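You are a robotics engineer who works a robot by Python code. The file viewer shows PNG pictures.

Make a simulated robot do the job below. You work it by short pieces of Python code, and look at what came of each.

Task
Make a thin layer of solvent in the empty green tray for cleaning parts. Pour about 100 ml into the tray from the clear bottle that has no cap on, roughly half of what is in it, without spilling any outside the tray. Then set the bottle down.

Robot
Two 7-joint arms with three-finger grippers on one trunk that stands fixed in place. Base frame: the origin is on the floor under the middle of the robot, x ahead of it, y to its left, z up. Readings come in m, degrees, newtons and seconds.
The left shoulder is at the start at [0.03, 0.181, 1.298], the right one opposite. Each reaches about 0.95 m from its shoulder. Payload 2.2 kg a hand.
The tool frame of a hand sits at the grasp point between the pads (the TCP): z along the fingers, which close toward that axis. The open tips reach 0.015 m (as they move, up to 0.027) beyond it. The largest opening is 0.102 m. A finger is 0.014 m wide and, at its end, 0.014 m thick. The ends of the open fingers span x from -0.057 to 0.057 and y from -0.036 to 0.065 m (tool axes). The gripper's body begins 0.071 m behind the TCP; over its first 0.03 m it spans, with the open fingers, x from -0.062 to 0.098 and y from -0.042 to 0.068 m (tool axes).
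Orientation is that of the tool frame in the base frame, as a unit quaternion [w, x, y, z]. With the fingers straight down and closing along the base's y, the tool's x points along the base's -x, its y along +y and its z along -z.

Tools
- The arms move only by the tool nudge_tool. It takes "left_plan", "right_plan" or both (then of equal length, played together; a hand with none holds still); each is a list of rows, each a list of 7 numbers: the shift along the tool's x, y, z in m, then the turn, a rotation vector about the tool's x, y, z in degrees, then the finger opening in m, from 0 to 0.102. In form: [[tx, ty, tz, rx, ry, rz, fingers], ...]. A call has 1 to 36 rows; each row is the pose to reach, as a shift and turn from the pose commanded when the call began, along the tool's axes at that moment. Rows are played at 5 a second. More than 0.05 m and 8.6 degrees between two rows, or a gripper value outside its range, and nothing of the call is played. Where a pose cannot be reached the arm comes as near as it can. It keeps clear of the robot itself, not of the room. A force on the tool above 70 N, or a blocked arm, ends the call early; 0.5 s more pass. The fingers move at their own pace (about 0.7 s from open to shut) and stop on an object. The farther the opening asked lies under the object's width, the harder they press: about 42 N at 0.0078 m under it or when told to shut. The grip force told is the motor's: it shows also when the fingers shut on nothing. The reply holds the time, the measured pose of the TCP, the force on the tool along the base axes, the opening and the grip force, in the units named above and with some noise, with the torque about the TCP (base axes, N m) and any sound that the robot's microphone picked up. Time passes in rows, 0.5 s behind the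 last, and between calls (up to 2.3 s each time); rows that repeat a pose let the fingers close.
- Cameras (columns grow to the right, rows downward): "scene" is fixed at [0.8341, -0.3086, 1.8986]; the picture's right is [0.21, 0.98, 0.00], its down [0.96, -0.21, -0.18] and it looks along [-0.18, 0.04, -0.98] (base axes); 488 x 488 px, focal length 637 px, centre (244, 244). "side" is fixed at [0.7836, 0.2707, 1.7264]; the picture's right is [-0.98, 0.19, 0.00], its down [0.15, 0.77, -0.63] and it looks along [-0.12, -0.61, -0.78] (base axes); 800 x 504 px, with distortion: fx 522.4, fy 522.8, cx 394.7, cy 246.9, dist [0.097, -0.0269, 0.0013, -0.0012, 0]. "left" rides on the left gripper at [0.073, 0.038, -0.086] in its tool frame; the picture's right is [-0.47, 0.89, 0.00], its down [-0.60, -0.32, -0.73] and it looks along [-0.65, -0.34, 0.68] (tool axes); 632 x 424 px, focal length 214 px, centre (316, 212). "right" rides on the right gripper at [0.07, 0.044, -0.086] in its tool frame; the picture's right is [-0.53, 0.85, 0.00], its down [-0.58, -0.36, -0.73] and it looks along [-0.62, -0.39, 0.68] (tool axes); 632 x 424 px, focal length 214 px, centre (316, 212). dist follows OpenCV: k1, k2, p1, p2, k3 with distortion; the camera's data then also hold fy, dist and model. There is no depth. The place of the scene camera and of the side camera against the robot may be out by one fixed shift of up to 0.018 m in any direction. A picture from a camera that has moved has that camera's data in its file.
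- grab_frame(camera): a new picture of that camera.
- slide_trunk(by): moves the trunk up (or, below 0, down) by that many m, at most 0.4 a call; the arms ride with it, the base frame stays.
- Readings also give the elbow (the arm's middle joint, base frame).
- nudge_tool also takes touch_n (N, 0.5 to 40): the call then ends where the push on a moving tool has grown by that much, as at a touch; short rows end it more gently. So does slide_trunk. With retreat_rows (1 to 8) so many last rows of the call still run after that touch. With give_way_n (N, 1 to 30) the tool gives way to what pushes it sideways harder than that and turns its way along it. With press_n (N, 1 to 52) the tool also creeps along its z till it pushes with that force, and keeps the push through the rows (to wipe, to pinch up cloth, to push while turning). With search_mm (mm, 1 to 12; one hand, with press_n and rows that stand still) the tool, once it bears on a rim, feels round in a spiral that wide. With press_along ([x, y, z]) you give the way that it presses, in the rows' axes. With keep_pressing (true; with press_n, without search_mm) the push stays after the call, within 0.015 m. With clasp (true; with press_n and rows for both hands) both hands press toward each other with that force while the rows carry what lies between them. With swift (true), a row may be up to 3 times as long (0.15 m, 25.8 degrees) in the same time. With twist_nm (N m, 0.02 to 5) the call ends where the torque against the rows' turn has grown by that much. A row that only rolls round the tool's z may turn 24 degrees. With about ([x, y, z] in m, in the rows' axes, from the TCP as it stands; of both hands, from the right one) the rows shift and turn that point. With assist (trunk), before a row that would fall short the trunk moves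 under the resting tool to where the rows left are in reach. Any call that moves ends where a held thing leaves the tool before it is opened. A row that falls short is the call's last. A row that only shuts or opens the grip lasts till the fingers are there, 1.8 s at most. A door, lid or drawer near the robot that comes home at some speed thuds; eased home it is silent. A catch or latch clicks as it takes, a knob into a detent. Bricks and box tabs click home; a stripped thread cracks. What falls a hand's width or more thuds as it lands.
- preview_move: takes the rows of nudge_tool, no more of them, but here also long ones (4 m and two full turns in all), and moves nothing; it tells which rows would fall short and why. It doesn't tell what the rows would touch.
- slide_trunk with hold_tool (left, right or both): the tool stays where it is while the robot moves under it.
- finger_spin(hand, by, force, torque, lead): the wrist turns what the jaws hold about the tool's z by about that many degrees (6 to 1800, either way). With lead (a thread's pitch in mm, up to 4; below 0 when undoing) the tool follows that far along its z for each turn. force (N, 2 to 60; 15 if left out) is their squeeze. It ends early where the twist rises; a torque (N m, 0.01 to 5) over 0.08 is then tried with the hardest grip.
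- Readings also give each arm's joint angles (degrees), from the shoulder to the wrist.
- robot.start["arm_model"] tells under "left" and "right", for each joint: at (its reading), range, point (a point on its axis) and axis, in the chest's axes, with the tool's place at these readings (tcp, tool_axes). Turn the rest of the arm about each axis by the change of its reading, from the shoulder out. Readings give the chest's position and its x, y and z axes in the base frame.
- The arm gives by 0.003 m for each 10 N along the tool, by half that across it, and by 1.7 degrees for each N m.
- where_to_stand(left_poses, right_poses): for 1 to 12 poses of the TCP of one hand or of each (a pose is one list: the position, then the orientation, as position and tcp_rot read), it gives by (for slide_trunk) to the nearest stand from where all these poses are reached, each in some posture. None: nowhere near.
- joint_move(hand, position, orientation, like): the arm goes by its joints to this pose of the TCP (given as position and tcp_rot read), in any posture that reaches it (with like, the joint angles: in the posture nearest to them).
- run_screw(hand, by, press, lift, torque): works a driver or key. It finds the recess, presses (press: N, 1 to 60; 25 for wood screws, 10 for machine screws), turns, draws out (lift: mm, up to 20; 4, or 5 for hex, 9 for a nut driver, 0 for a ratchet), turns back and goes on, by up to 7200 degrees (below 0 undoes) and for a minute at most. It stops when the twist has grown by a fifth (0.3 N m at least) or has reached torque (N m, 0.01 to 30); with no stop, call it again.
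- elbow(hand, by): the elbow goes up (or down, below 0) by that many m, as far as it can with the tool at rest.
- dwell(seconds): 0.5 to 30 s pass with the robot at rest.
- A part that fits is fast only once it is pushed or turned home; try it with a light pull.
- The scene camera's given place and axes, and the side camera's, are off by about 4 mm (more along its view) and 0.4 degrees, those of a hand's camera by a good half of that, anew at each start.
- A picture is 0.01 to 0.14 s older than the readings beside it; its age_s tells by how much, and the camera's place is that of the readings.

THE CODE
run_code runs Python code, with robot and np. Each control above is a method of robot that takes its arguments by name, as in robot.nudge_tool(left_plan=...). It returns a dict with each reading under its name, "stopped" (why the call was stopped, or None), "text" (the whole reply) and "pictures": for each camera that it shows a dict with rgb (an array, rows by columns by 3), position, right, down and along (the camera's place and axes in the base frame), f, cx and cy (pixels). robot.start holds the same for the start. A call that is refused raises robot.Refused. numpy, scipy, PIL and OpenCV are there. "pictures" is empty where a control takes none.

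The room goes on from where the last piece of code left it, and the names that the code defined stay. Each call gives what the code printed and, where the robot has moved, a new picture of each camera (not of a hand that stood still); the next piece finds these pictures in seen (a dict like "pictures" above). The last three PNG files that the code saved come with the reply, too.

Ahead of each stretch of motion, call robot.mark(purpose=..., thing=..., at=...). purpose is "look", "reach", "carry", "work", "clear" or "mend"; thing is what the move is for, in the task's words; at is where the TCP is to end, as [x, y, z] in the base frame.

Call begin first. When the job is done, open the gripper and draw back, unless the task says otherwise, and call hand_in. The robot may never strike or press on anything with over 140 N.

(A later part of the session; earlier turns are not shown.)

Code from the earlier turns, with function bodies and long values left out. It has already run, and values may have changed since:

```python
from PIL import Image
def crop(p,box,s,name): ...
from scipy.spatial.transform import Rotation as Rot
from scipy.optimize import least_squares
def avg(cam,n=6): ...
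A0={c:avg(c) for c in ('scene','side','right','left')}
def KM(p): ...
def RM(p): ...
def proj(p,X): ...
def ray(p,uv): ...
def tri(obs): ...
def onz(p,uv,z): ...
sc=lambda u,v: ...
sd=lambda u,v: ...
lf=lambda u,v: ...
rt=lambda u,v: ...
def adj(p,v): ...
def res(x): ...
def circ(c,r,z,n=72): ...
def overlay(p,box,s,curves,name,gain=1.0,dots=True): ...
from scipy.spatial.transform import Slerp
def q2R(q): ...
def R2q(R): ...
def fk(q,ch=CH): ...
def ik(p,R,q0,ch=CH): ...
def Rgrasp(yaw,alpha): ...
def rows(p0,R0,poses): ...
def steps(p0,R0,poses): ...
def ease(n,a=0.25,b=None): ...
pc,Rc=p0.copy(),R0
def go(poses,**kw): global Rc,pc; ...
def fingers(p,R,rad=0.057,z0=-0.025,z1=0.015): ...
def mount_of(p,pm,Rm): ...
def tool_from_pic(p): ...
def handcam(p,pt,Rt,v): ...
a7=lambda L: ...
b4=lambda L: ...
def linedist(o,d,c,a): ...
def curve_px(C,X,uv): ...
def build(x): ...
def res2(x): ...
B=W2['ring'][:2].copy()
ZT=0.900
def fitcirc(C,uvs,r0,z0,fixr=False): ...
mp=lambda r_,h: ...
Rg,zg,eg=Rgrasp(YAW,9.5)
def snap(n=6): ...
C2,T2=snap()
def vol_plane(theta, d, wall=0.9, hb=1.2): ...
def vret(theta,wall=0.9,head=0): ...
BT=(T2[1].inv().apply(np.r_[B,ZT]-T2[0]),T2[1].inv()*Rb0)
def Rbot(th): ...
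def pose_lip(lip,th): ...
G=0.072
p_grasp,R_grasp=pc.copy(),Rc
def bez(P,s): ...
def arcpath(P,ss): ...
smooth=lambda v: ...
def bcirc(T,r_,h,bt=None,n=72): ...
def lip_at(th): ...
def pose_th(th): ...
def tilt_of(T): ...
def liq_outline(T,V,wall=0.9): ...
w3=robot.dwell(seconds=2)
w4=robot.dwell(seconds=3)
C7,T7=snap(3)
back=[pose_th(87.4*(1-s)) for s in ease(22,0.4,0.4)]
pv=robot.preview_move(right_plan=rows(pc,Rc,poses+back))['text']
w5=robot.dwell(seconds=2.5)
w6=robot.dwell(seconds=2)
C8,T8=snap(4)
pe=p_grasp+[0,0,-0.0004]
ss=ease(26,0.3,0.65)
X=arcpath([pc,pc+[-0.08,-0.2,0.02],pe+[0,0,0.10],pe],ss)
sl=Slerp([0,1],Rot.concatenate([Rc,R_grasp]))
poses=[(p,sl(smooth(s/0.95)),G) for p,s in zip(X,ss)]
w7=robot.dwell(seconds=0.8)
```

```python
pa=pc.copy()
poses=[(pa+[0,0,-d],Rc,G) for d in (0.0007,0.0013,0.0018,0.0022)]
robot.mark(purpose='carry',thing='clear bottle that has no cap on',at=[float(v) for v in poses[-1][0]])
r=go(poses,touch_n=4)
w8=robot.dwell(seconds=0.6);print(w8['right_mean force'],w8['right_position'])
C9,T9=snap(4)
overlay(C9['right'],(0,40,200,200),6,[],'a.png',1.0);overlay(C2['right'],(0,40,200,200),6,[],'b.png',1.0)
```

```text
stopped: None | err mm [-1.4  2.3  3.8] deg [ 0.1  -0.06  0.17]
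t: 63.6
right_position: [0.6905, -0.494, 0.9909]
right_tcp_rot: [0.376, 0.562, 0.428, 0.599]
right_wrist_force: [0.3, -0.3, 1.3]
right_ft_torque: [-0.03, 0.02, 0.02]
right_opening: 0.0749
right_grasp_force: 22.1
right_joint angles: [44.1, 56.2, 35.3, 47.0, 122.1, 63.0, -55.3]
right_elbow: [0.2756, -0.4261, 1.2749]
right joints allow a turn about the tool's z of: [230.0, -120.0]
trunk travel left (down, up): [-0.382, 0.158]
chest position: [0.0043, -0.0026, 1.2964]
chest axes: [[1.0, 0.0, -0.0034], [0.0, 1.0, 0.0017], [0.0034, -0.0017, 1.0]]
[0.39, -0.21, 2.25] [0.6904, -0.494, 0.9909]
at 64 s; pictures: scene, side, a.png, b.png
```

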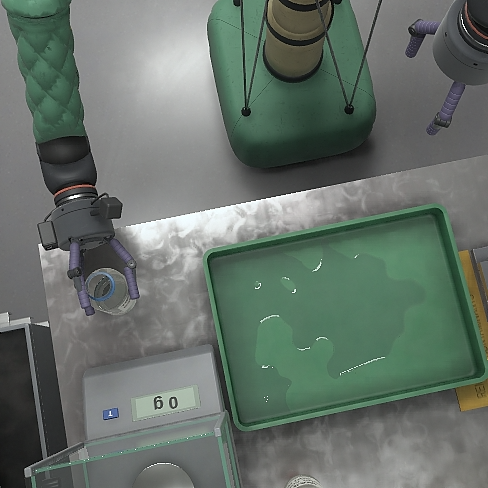

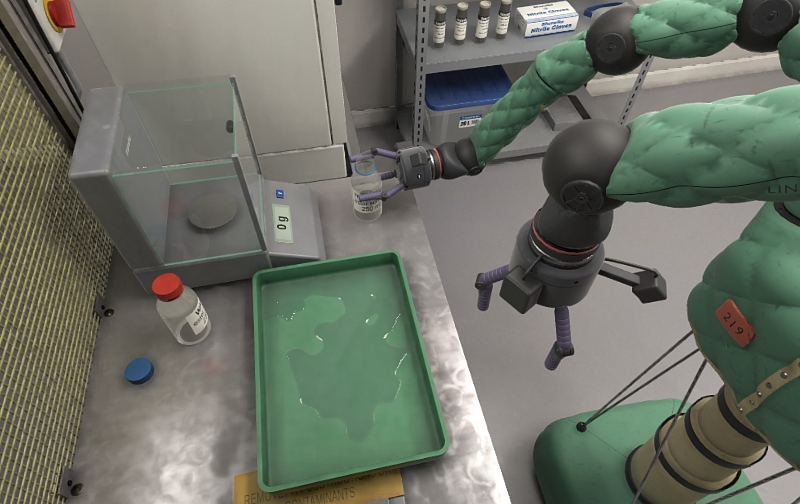

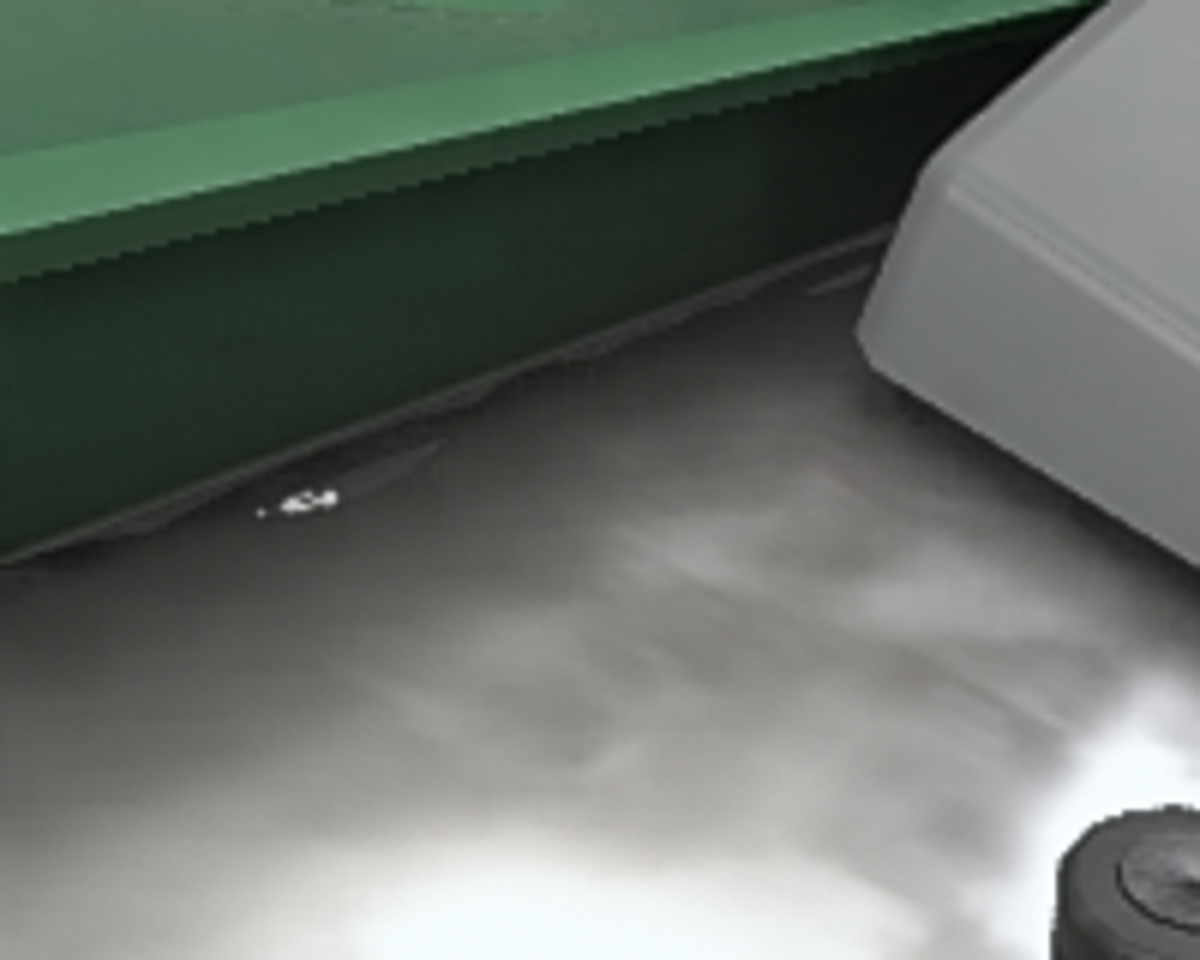

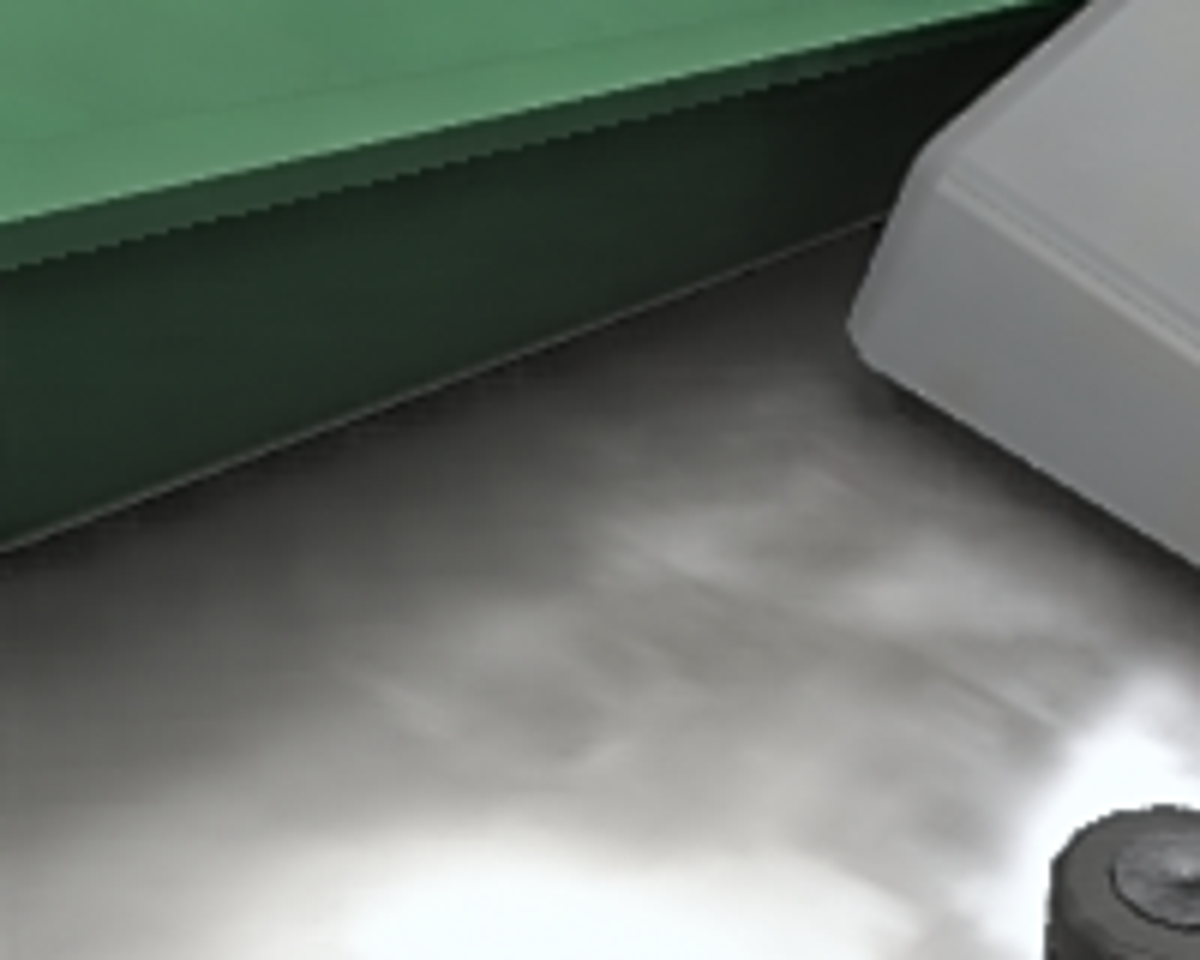

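```python
pa=pc.copy();pf=pa-0.15*zg+[0,0,0.04]
poses=[(pa,Rc,0.102)]+[(p,Rc,0.102) for p in arcpath([pa,pa-0.06*zg-0.002*eg,pa-0.12*zg,pf],ease(12,0.45,0.35))]
robot.mark(purpose='clear',thing='clear bottle that has no cap on',at=[float(v) for v in pf])
r=go(poses)
C10,T10=snap(6)
gl=onz(C9['right'],(310/6,40+500/6),ZT);print('glint at',gl,proj(C10['right'],gl),proj(C10['scene'],gl))
u,v=proj(C10['right'],gl)[0].astype(int)
overlay(C10['right'],(max(0,u-80),max(0,v-60),u+80,v+60),7,[(circ(gl,0.02,ZT,16),'red')],'a.png',1.3)
def diffim(a,b,s,name):
    a=a.astype(float);b=b.astype(float);a*=np.median(b/(a+1e-3));Image.fromarray(np.clip(128+4*(b-a),0,255).astype(np.uint8)).resize((a.shape[1]*s,a.shape[0]*s),Image.BICUBIC).save(name)
diffim(A0['scene']['rgb'],C10['scene']['rgb'],2,'b.png');diffim(A0['side']['rgb'][:,:560],C10['side']['rgb'][:,:560],2,'c.png')
```

```text
stopped: None | err mm [-1.  -0.2  0.3] deg [ 0.1  -0.15  0.04]
t: 67.9
right_position: [0.5414, -0.5096, 1.0274]
right_tcp_rot: [0.377, 0.562, 0.427, 0.599]
right_wrist_force: [0.3, 0.5, 0.2]
right_ft_torque: [0.02, 0.01, -0.03]
right_opening: 0.1002
right_grasp_force: 0.1
right_joint angles: [56.0, 33.5, 47.8, 68.1, 114.9, 74.3, -61.9]
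right_elbow: [0.1912, -0.4621, 1.3532]
right joints allow a turn about the tool's z of: [240.0, -120.0]
trunk travel left (down, up): [-0.382, 0.158]
chest position: [0.0033, -0.003, 1.296]
chest axes: [[1.0, 0.0, -0.003], [0.0, 1.0, 0.0019], [0.003, -0.0019, 1.0]]
glint at [ 0.7299375  -0.34243167  0.9       ] [[157.41615462  94.12613978]] [[213.40973432 302.85561508]]
at 68 s; pictures: scene, right, side, a.png, b.png, c.png
```

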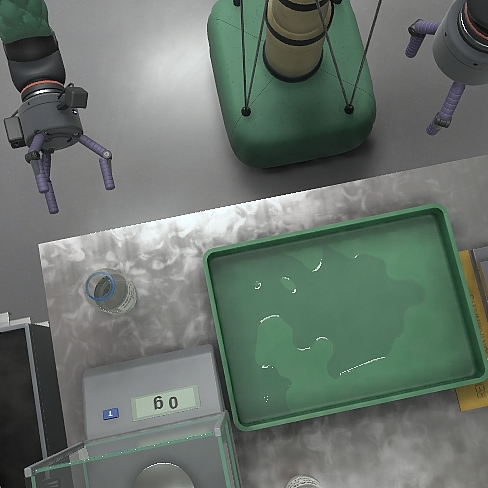

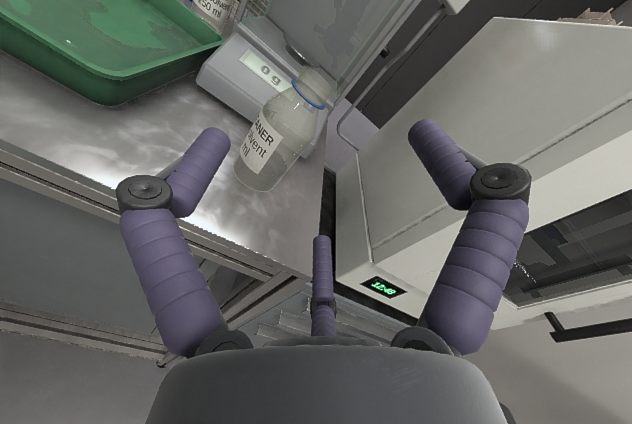

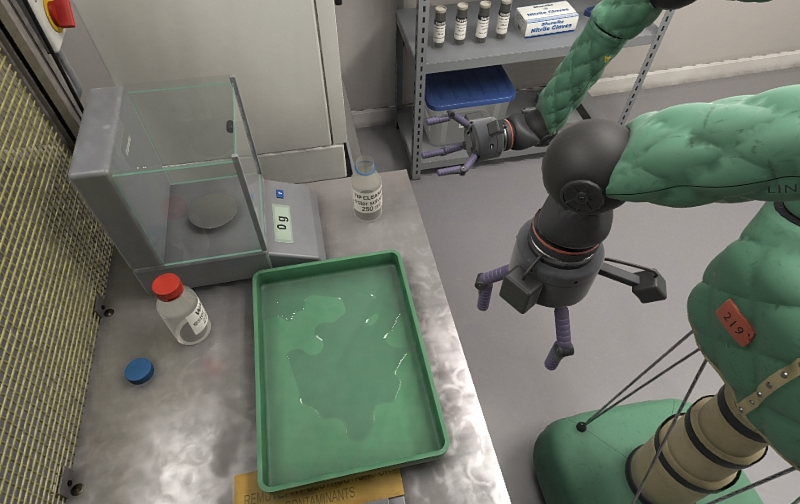

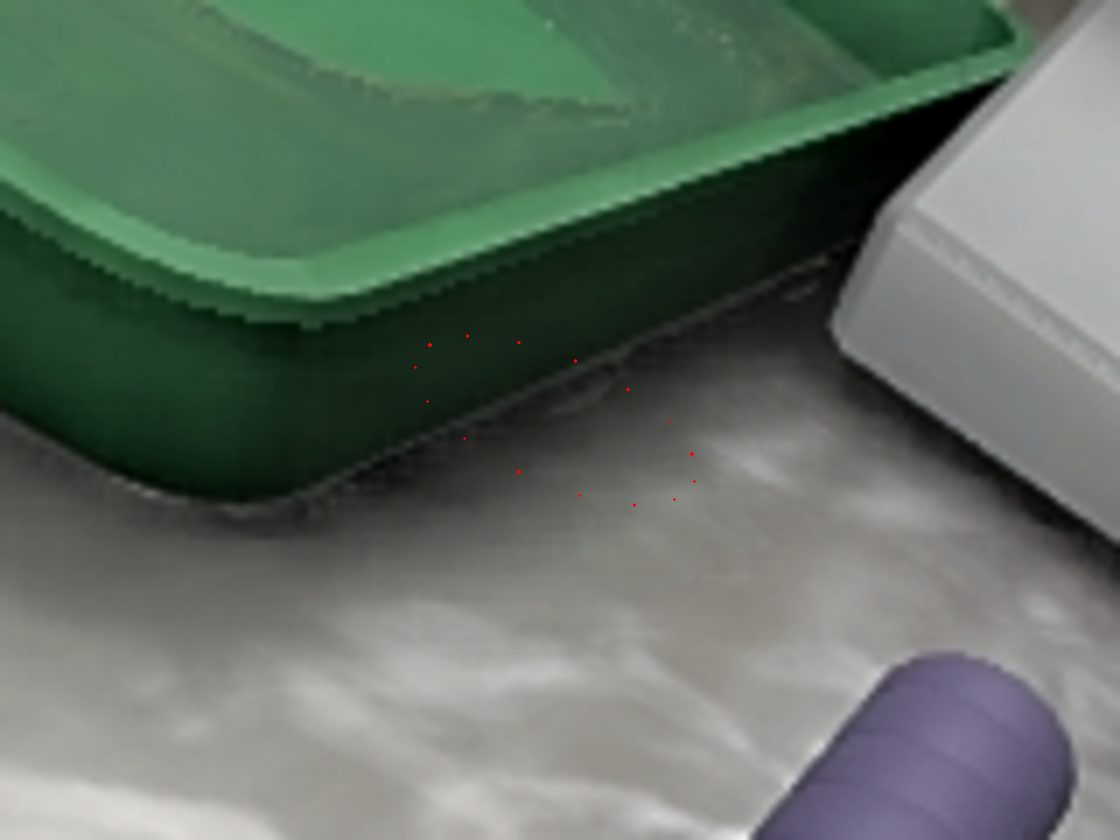

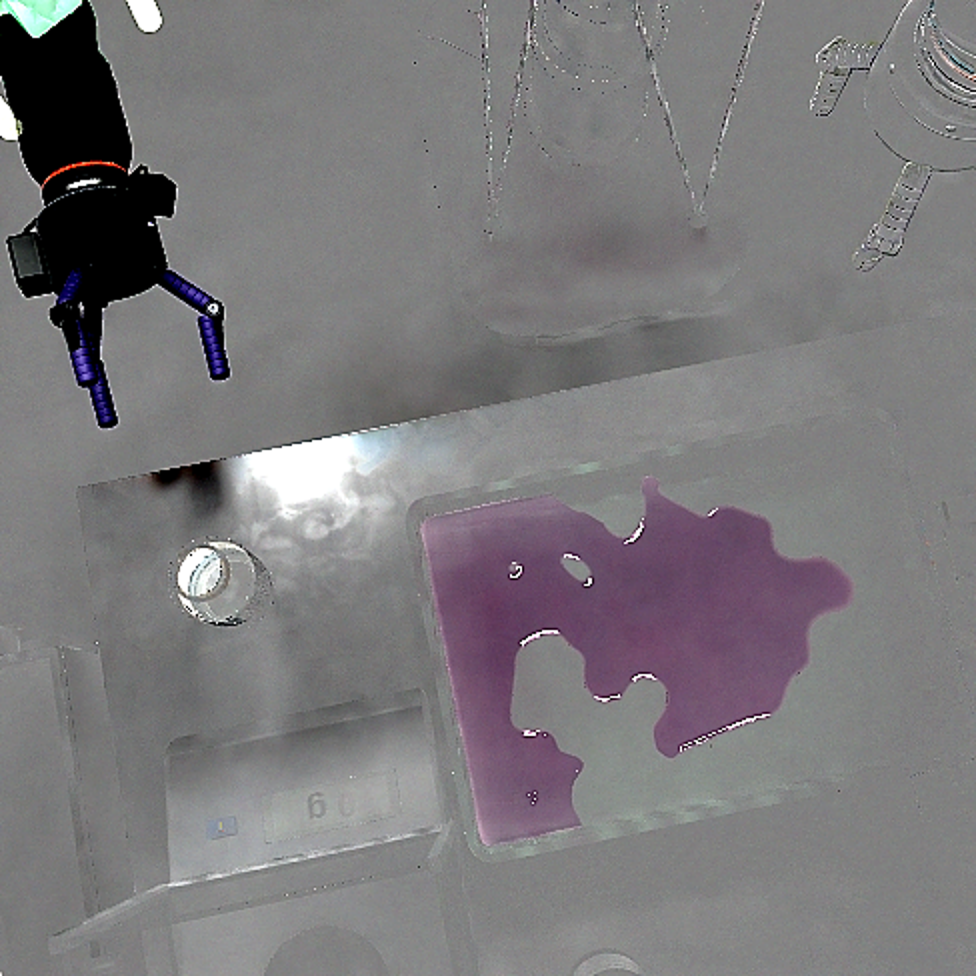

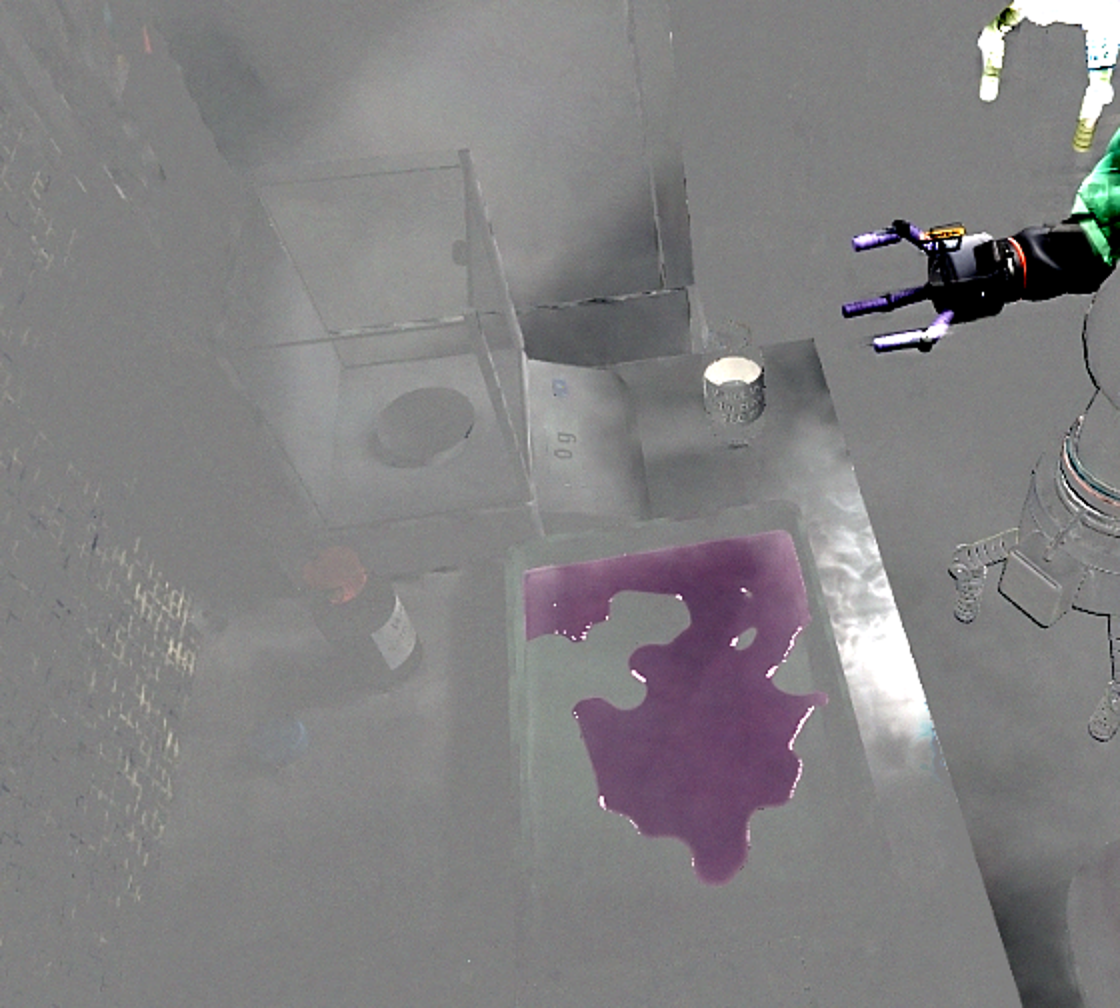

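```python
cur=[(circ(B,r_,ZT+h),c) for r_,h,c in ((0.0297,0.0333,'red'),(0.0297,0.0688,'lime'),(0.0195,0.126,'cyan'))]
overlay(C10['right'],(220,55,350,205),8,cur,'a.png',2.0)
uvs=[(200+u/7,150+v/7) for u,v in ((410,402),(480,425),(560,475),(630,560),(670,650),(678,740),(650,840))]
s=least_squares(lambda v:[curve_px(C8['right'],bcirc(T8,0.0297,v[0],n=181),np.array(uv)) for uv in uvs],[0.033],x_scale=0.01)
print('level',s.x,'poured ml',vol_plane(0,68.8)-vol_plane(0,s.x[0]*1000))
print([onz(C9['right'],(u/6,40+v/6),ZT).round(4) for u,v in ((260,512),(440,445),(340,465),(360,492))])
```

```text
level [0.03537428] poured ml 92.70289574766258
[array([ 0.7255, -0.3417,  0.9   ]), array([ 0.746 , -0.3422,  0.9   ]), array([ 0.7363, -0.3402,  0.9   ]), array([ 0.7341, -0.3436,  0.9   ])]
at 68 s; pictures: a.png
```

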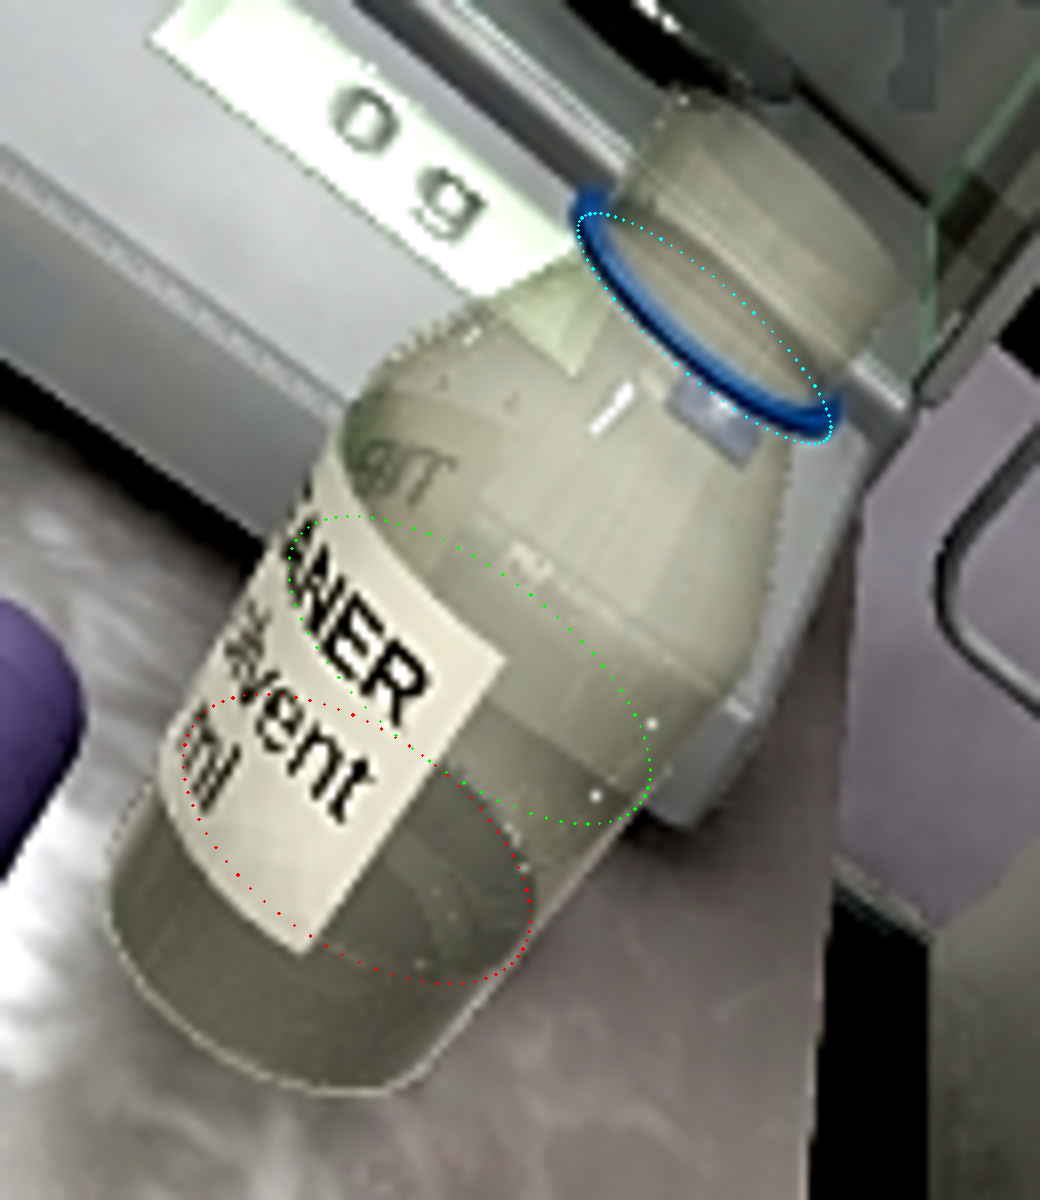

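Request:
hand_in()

```text
Handed in.
```

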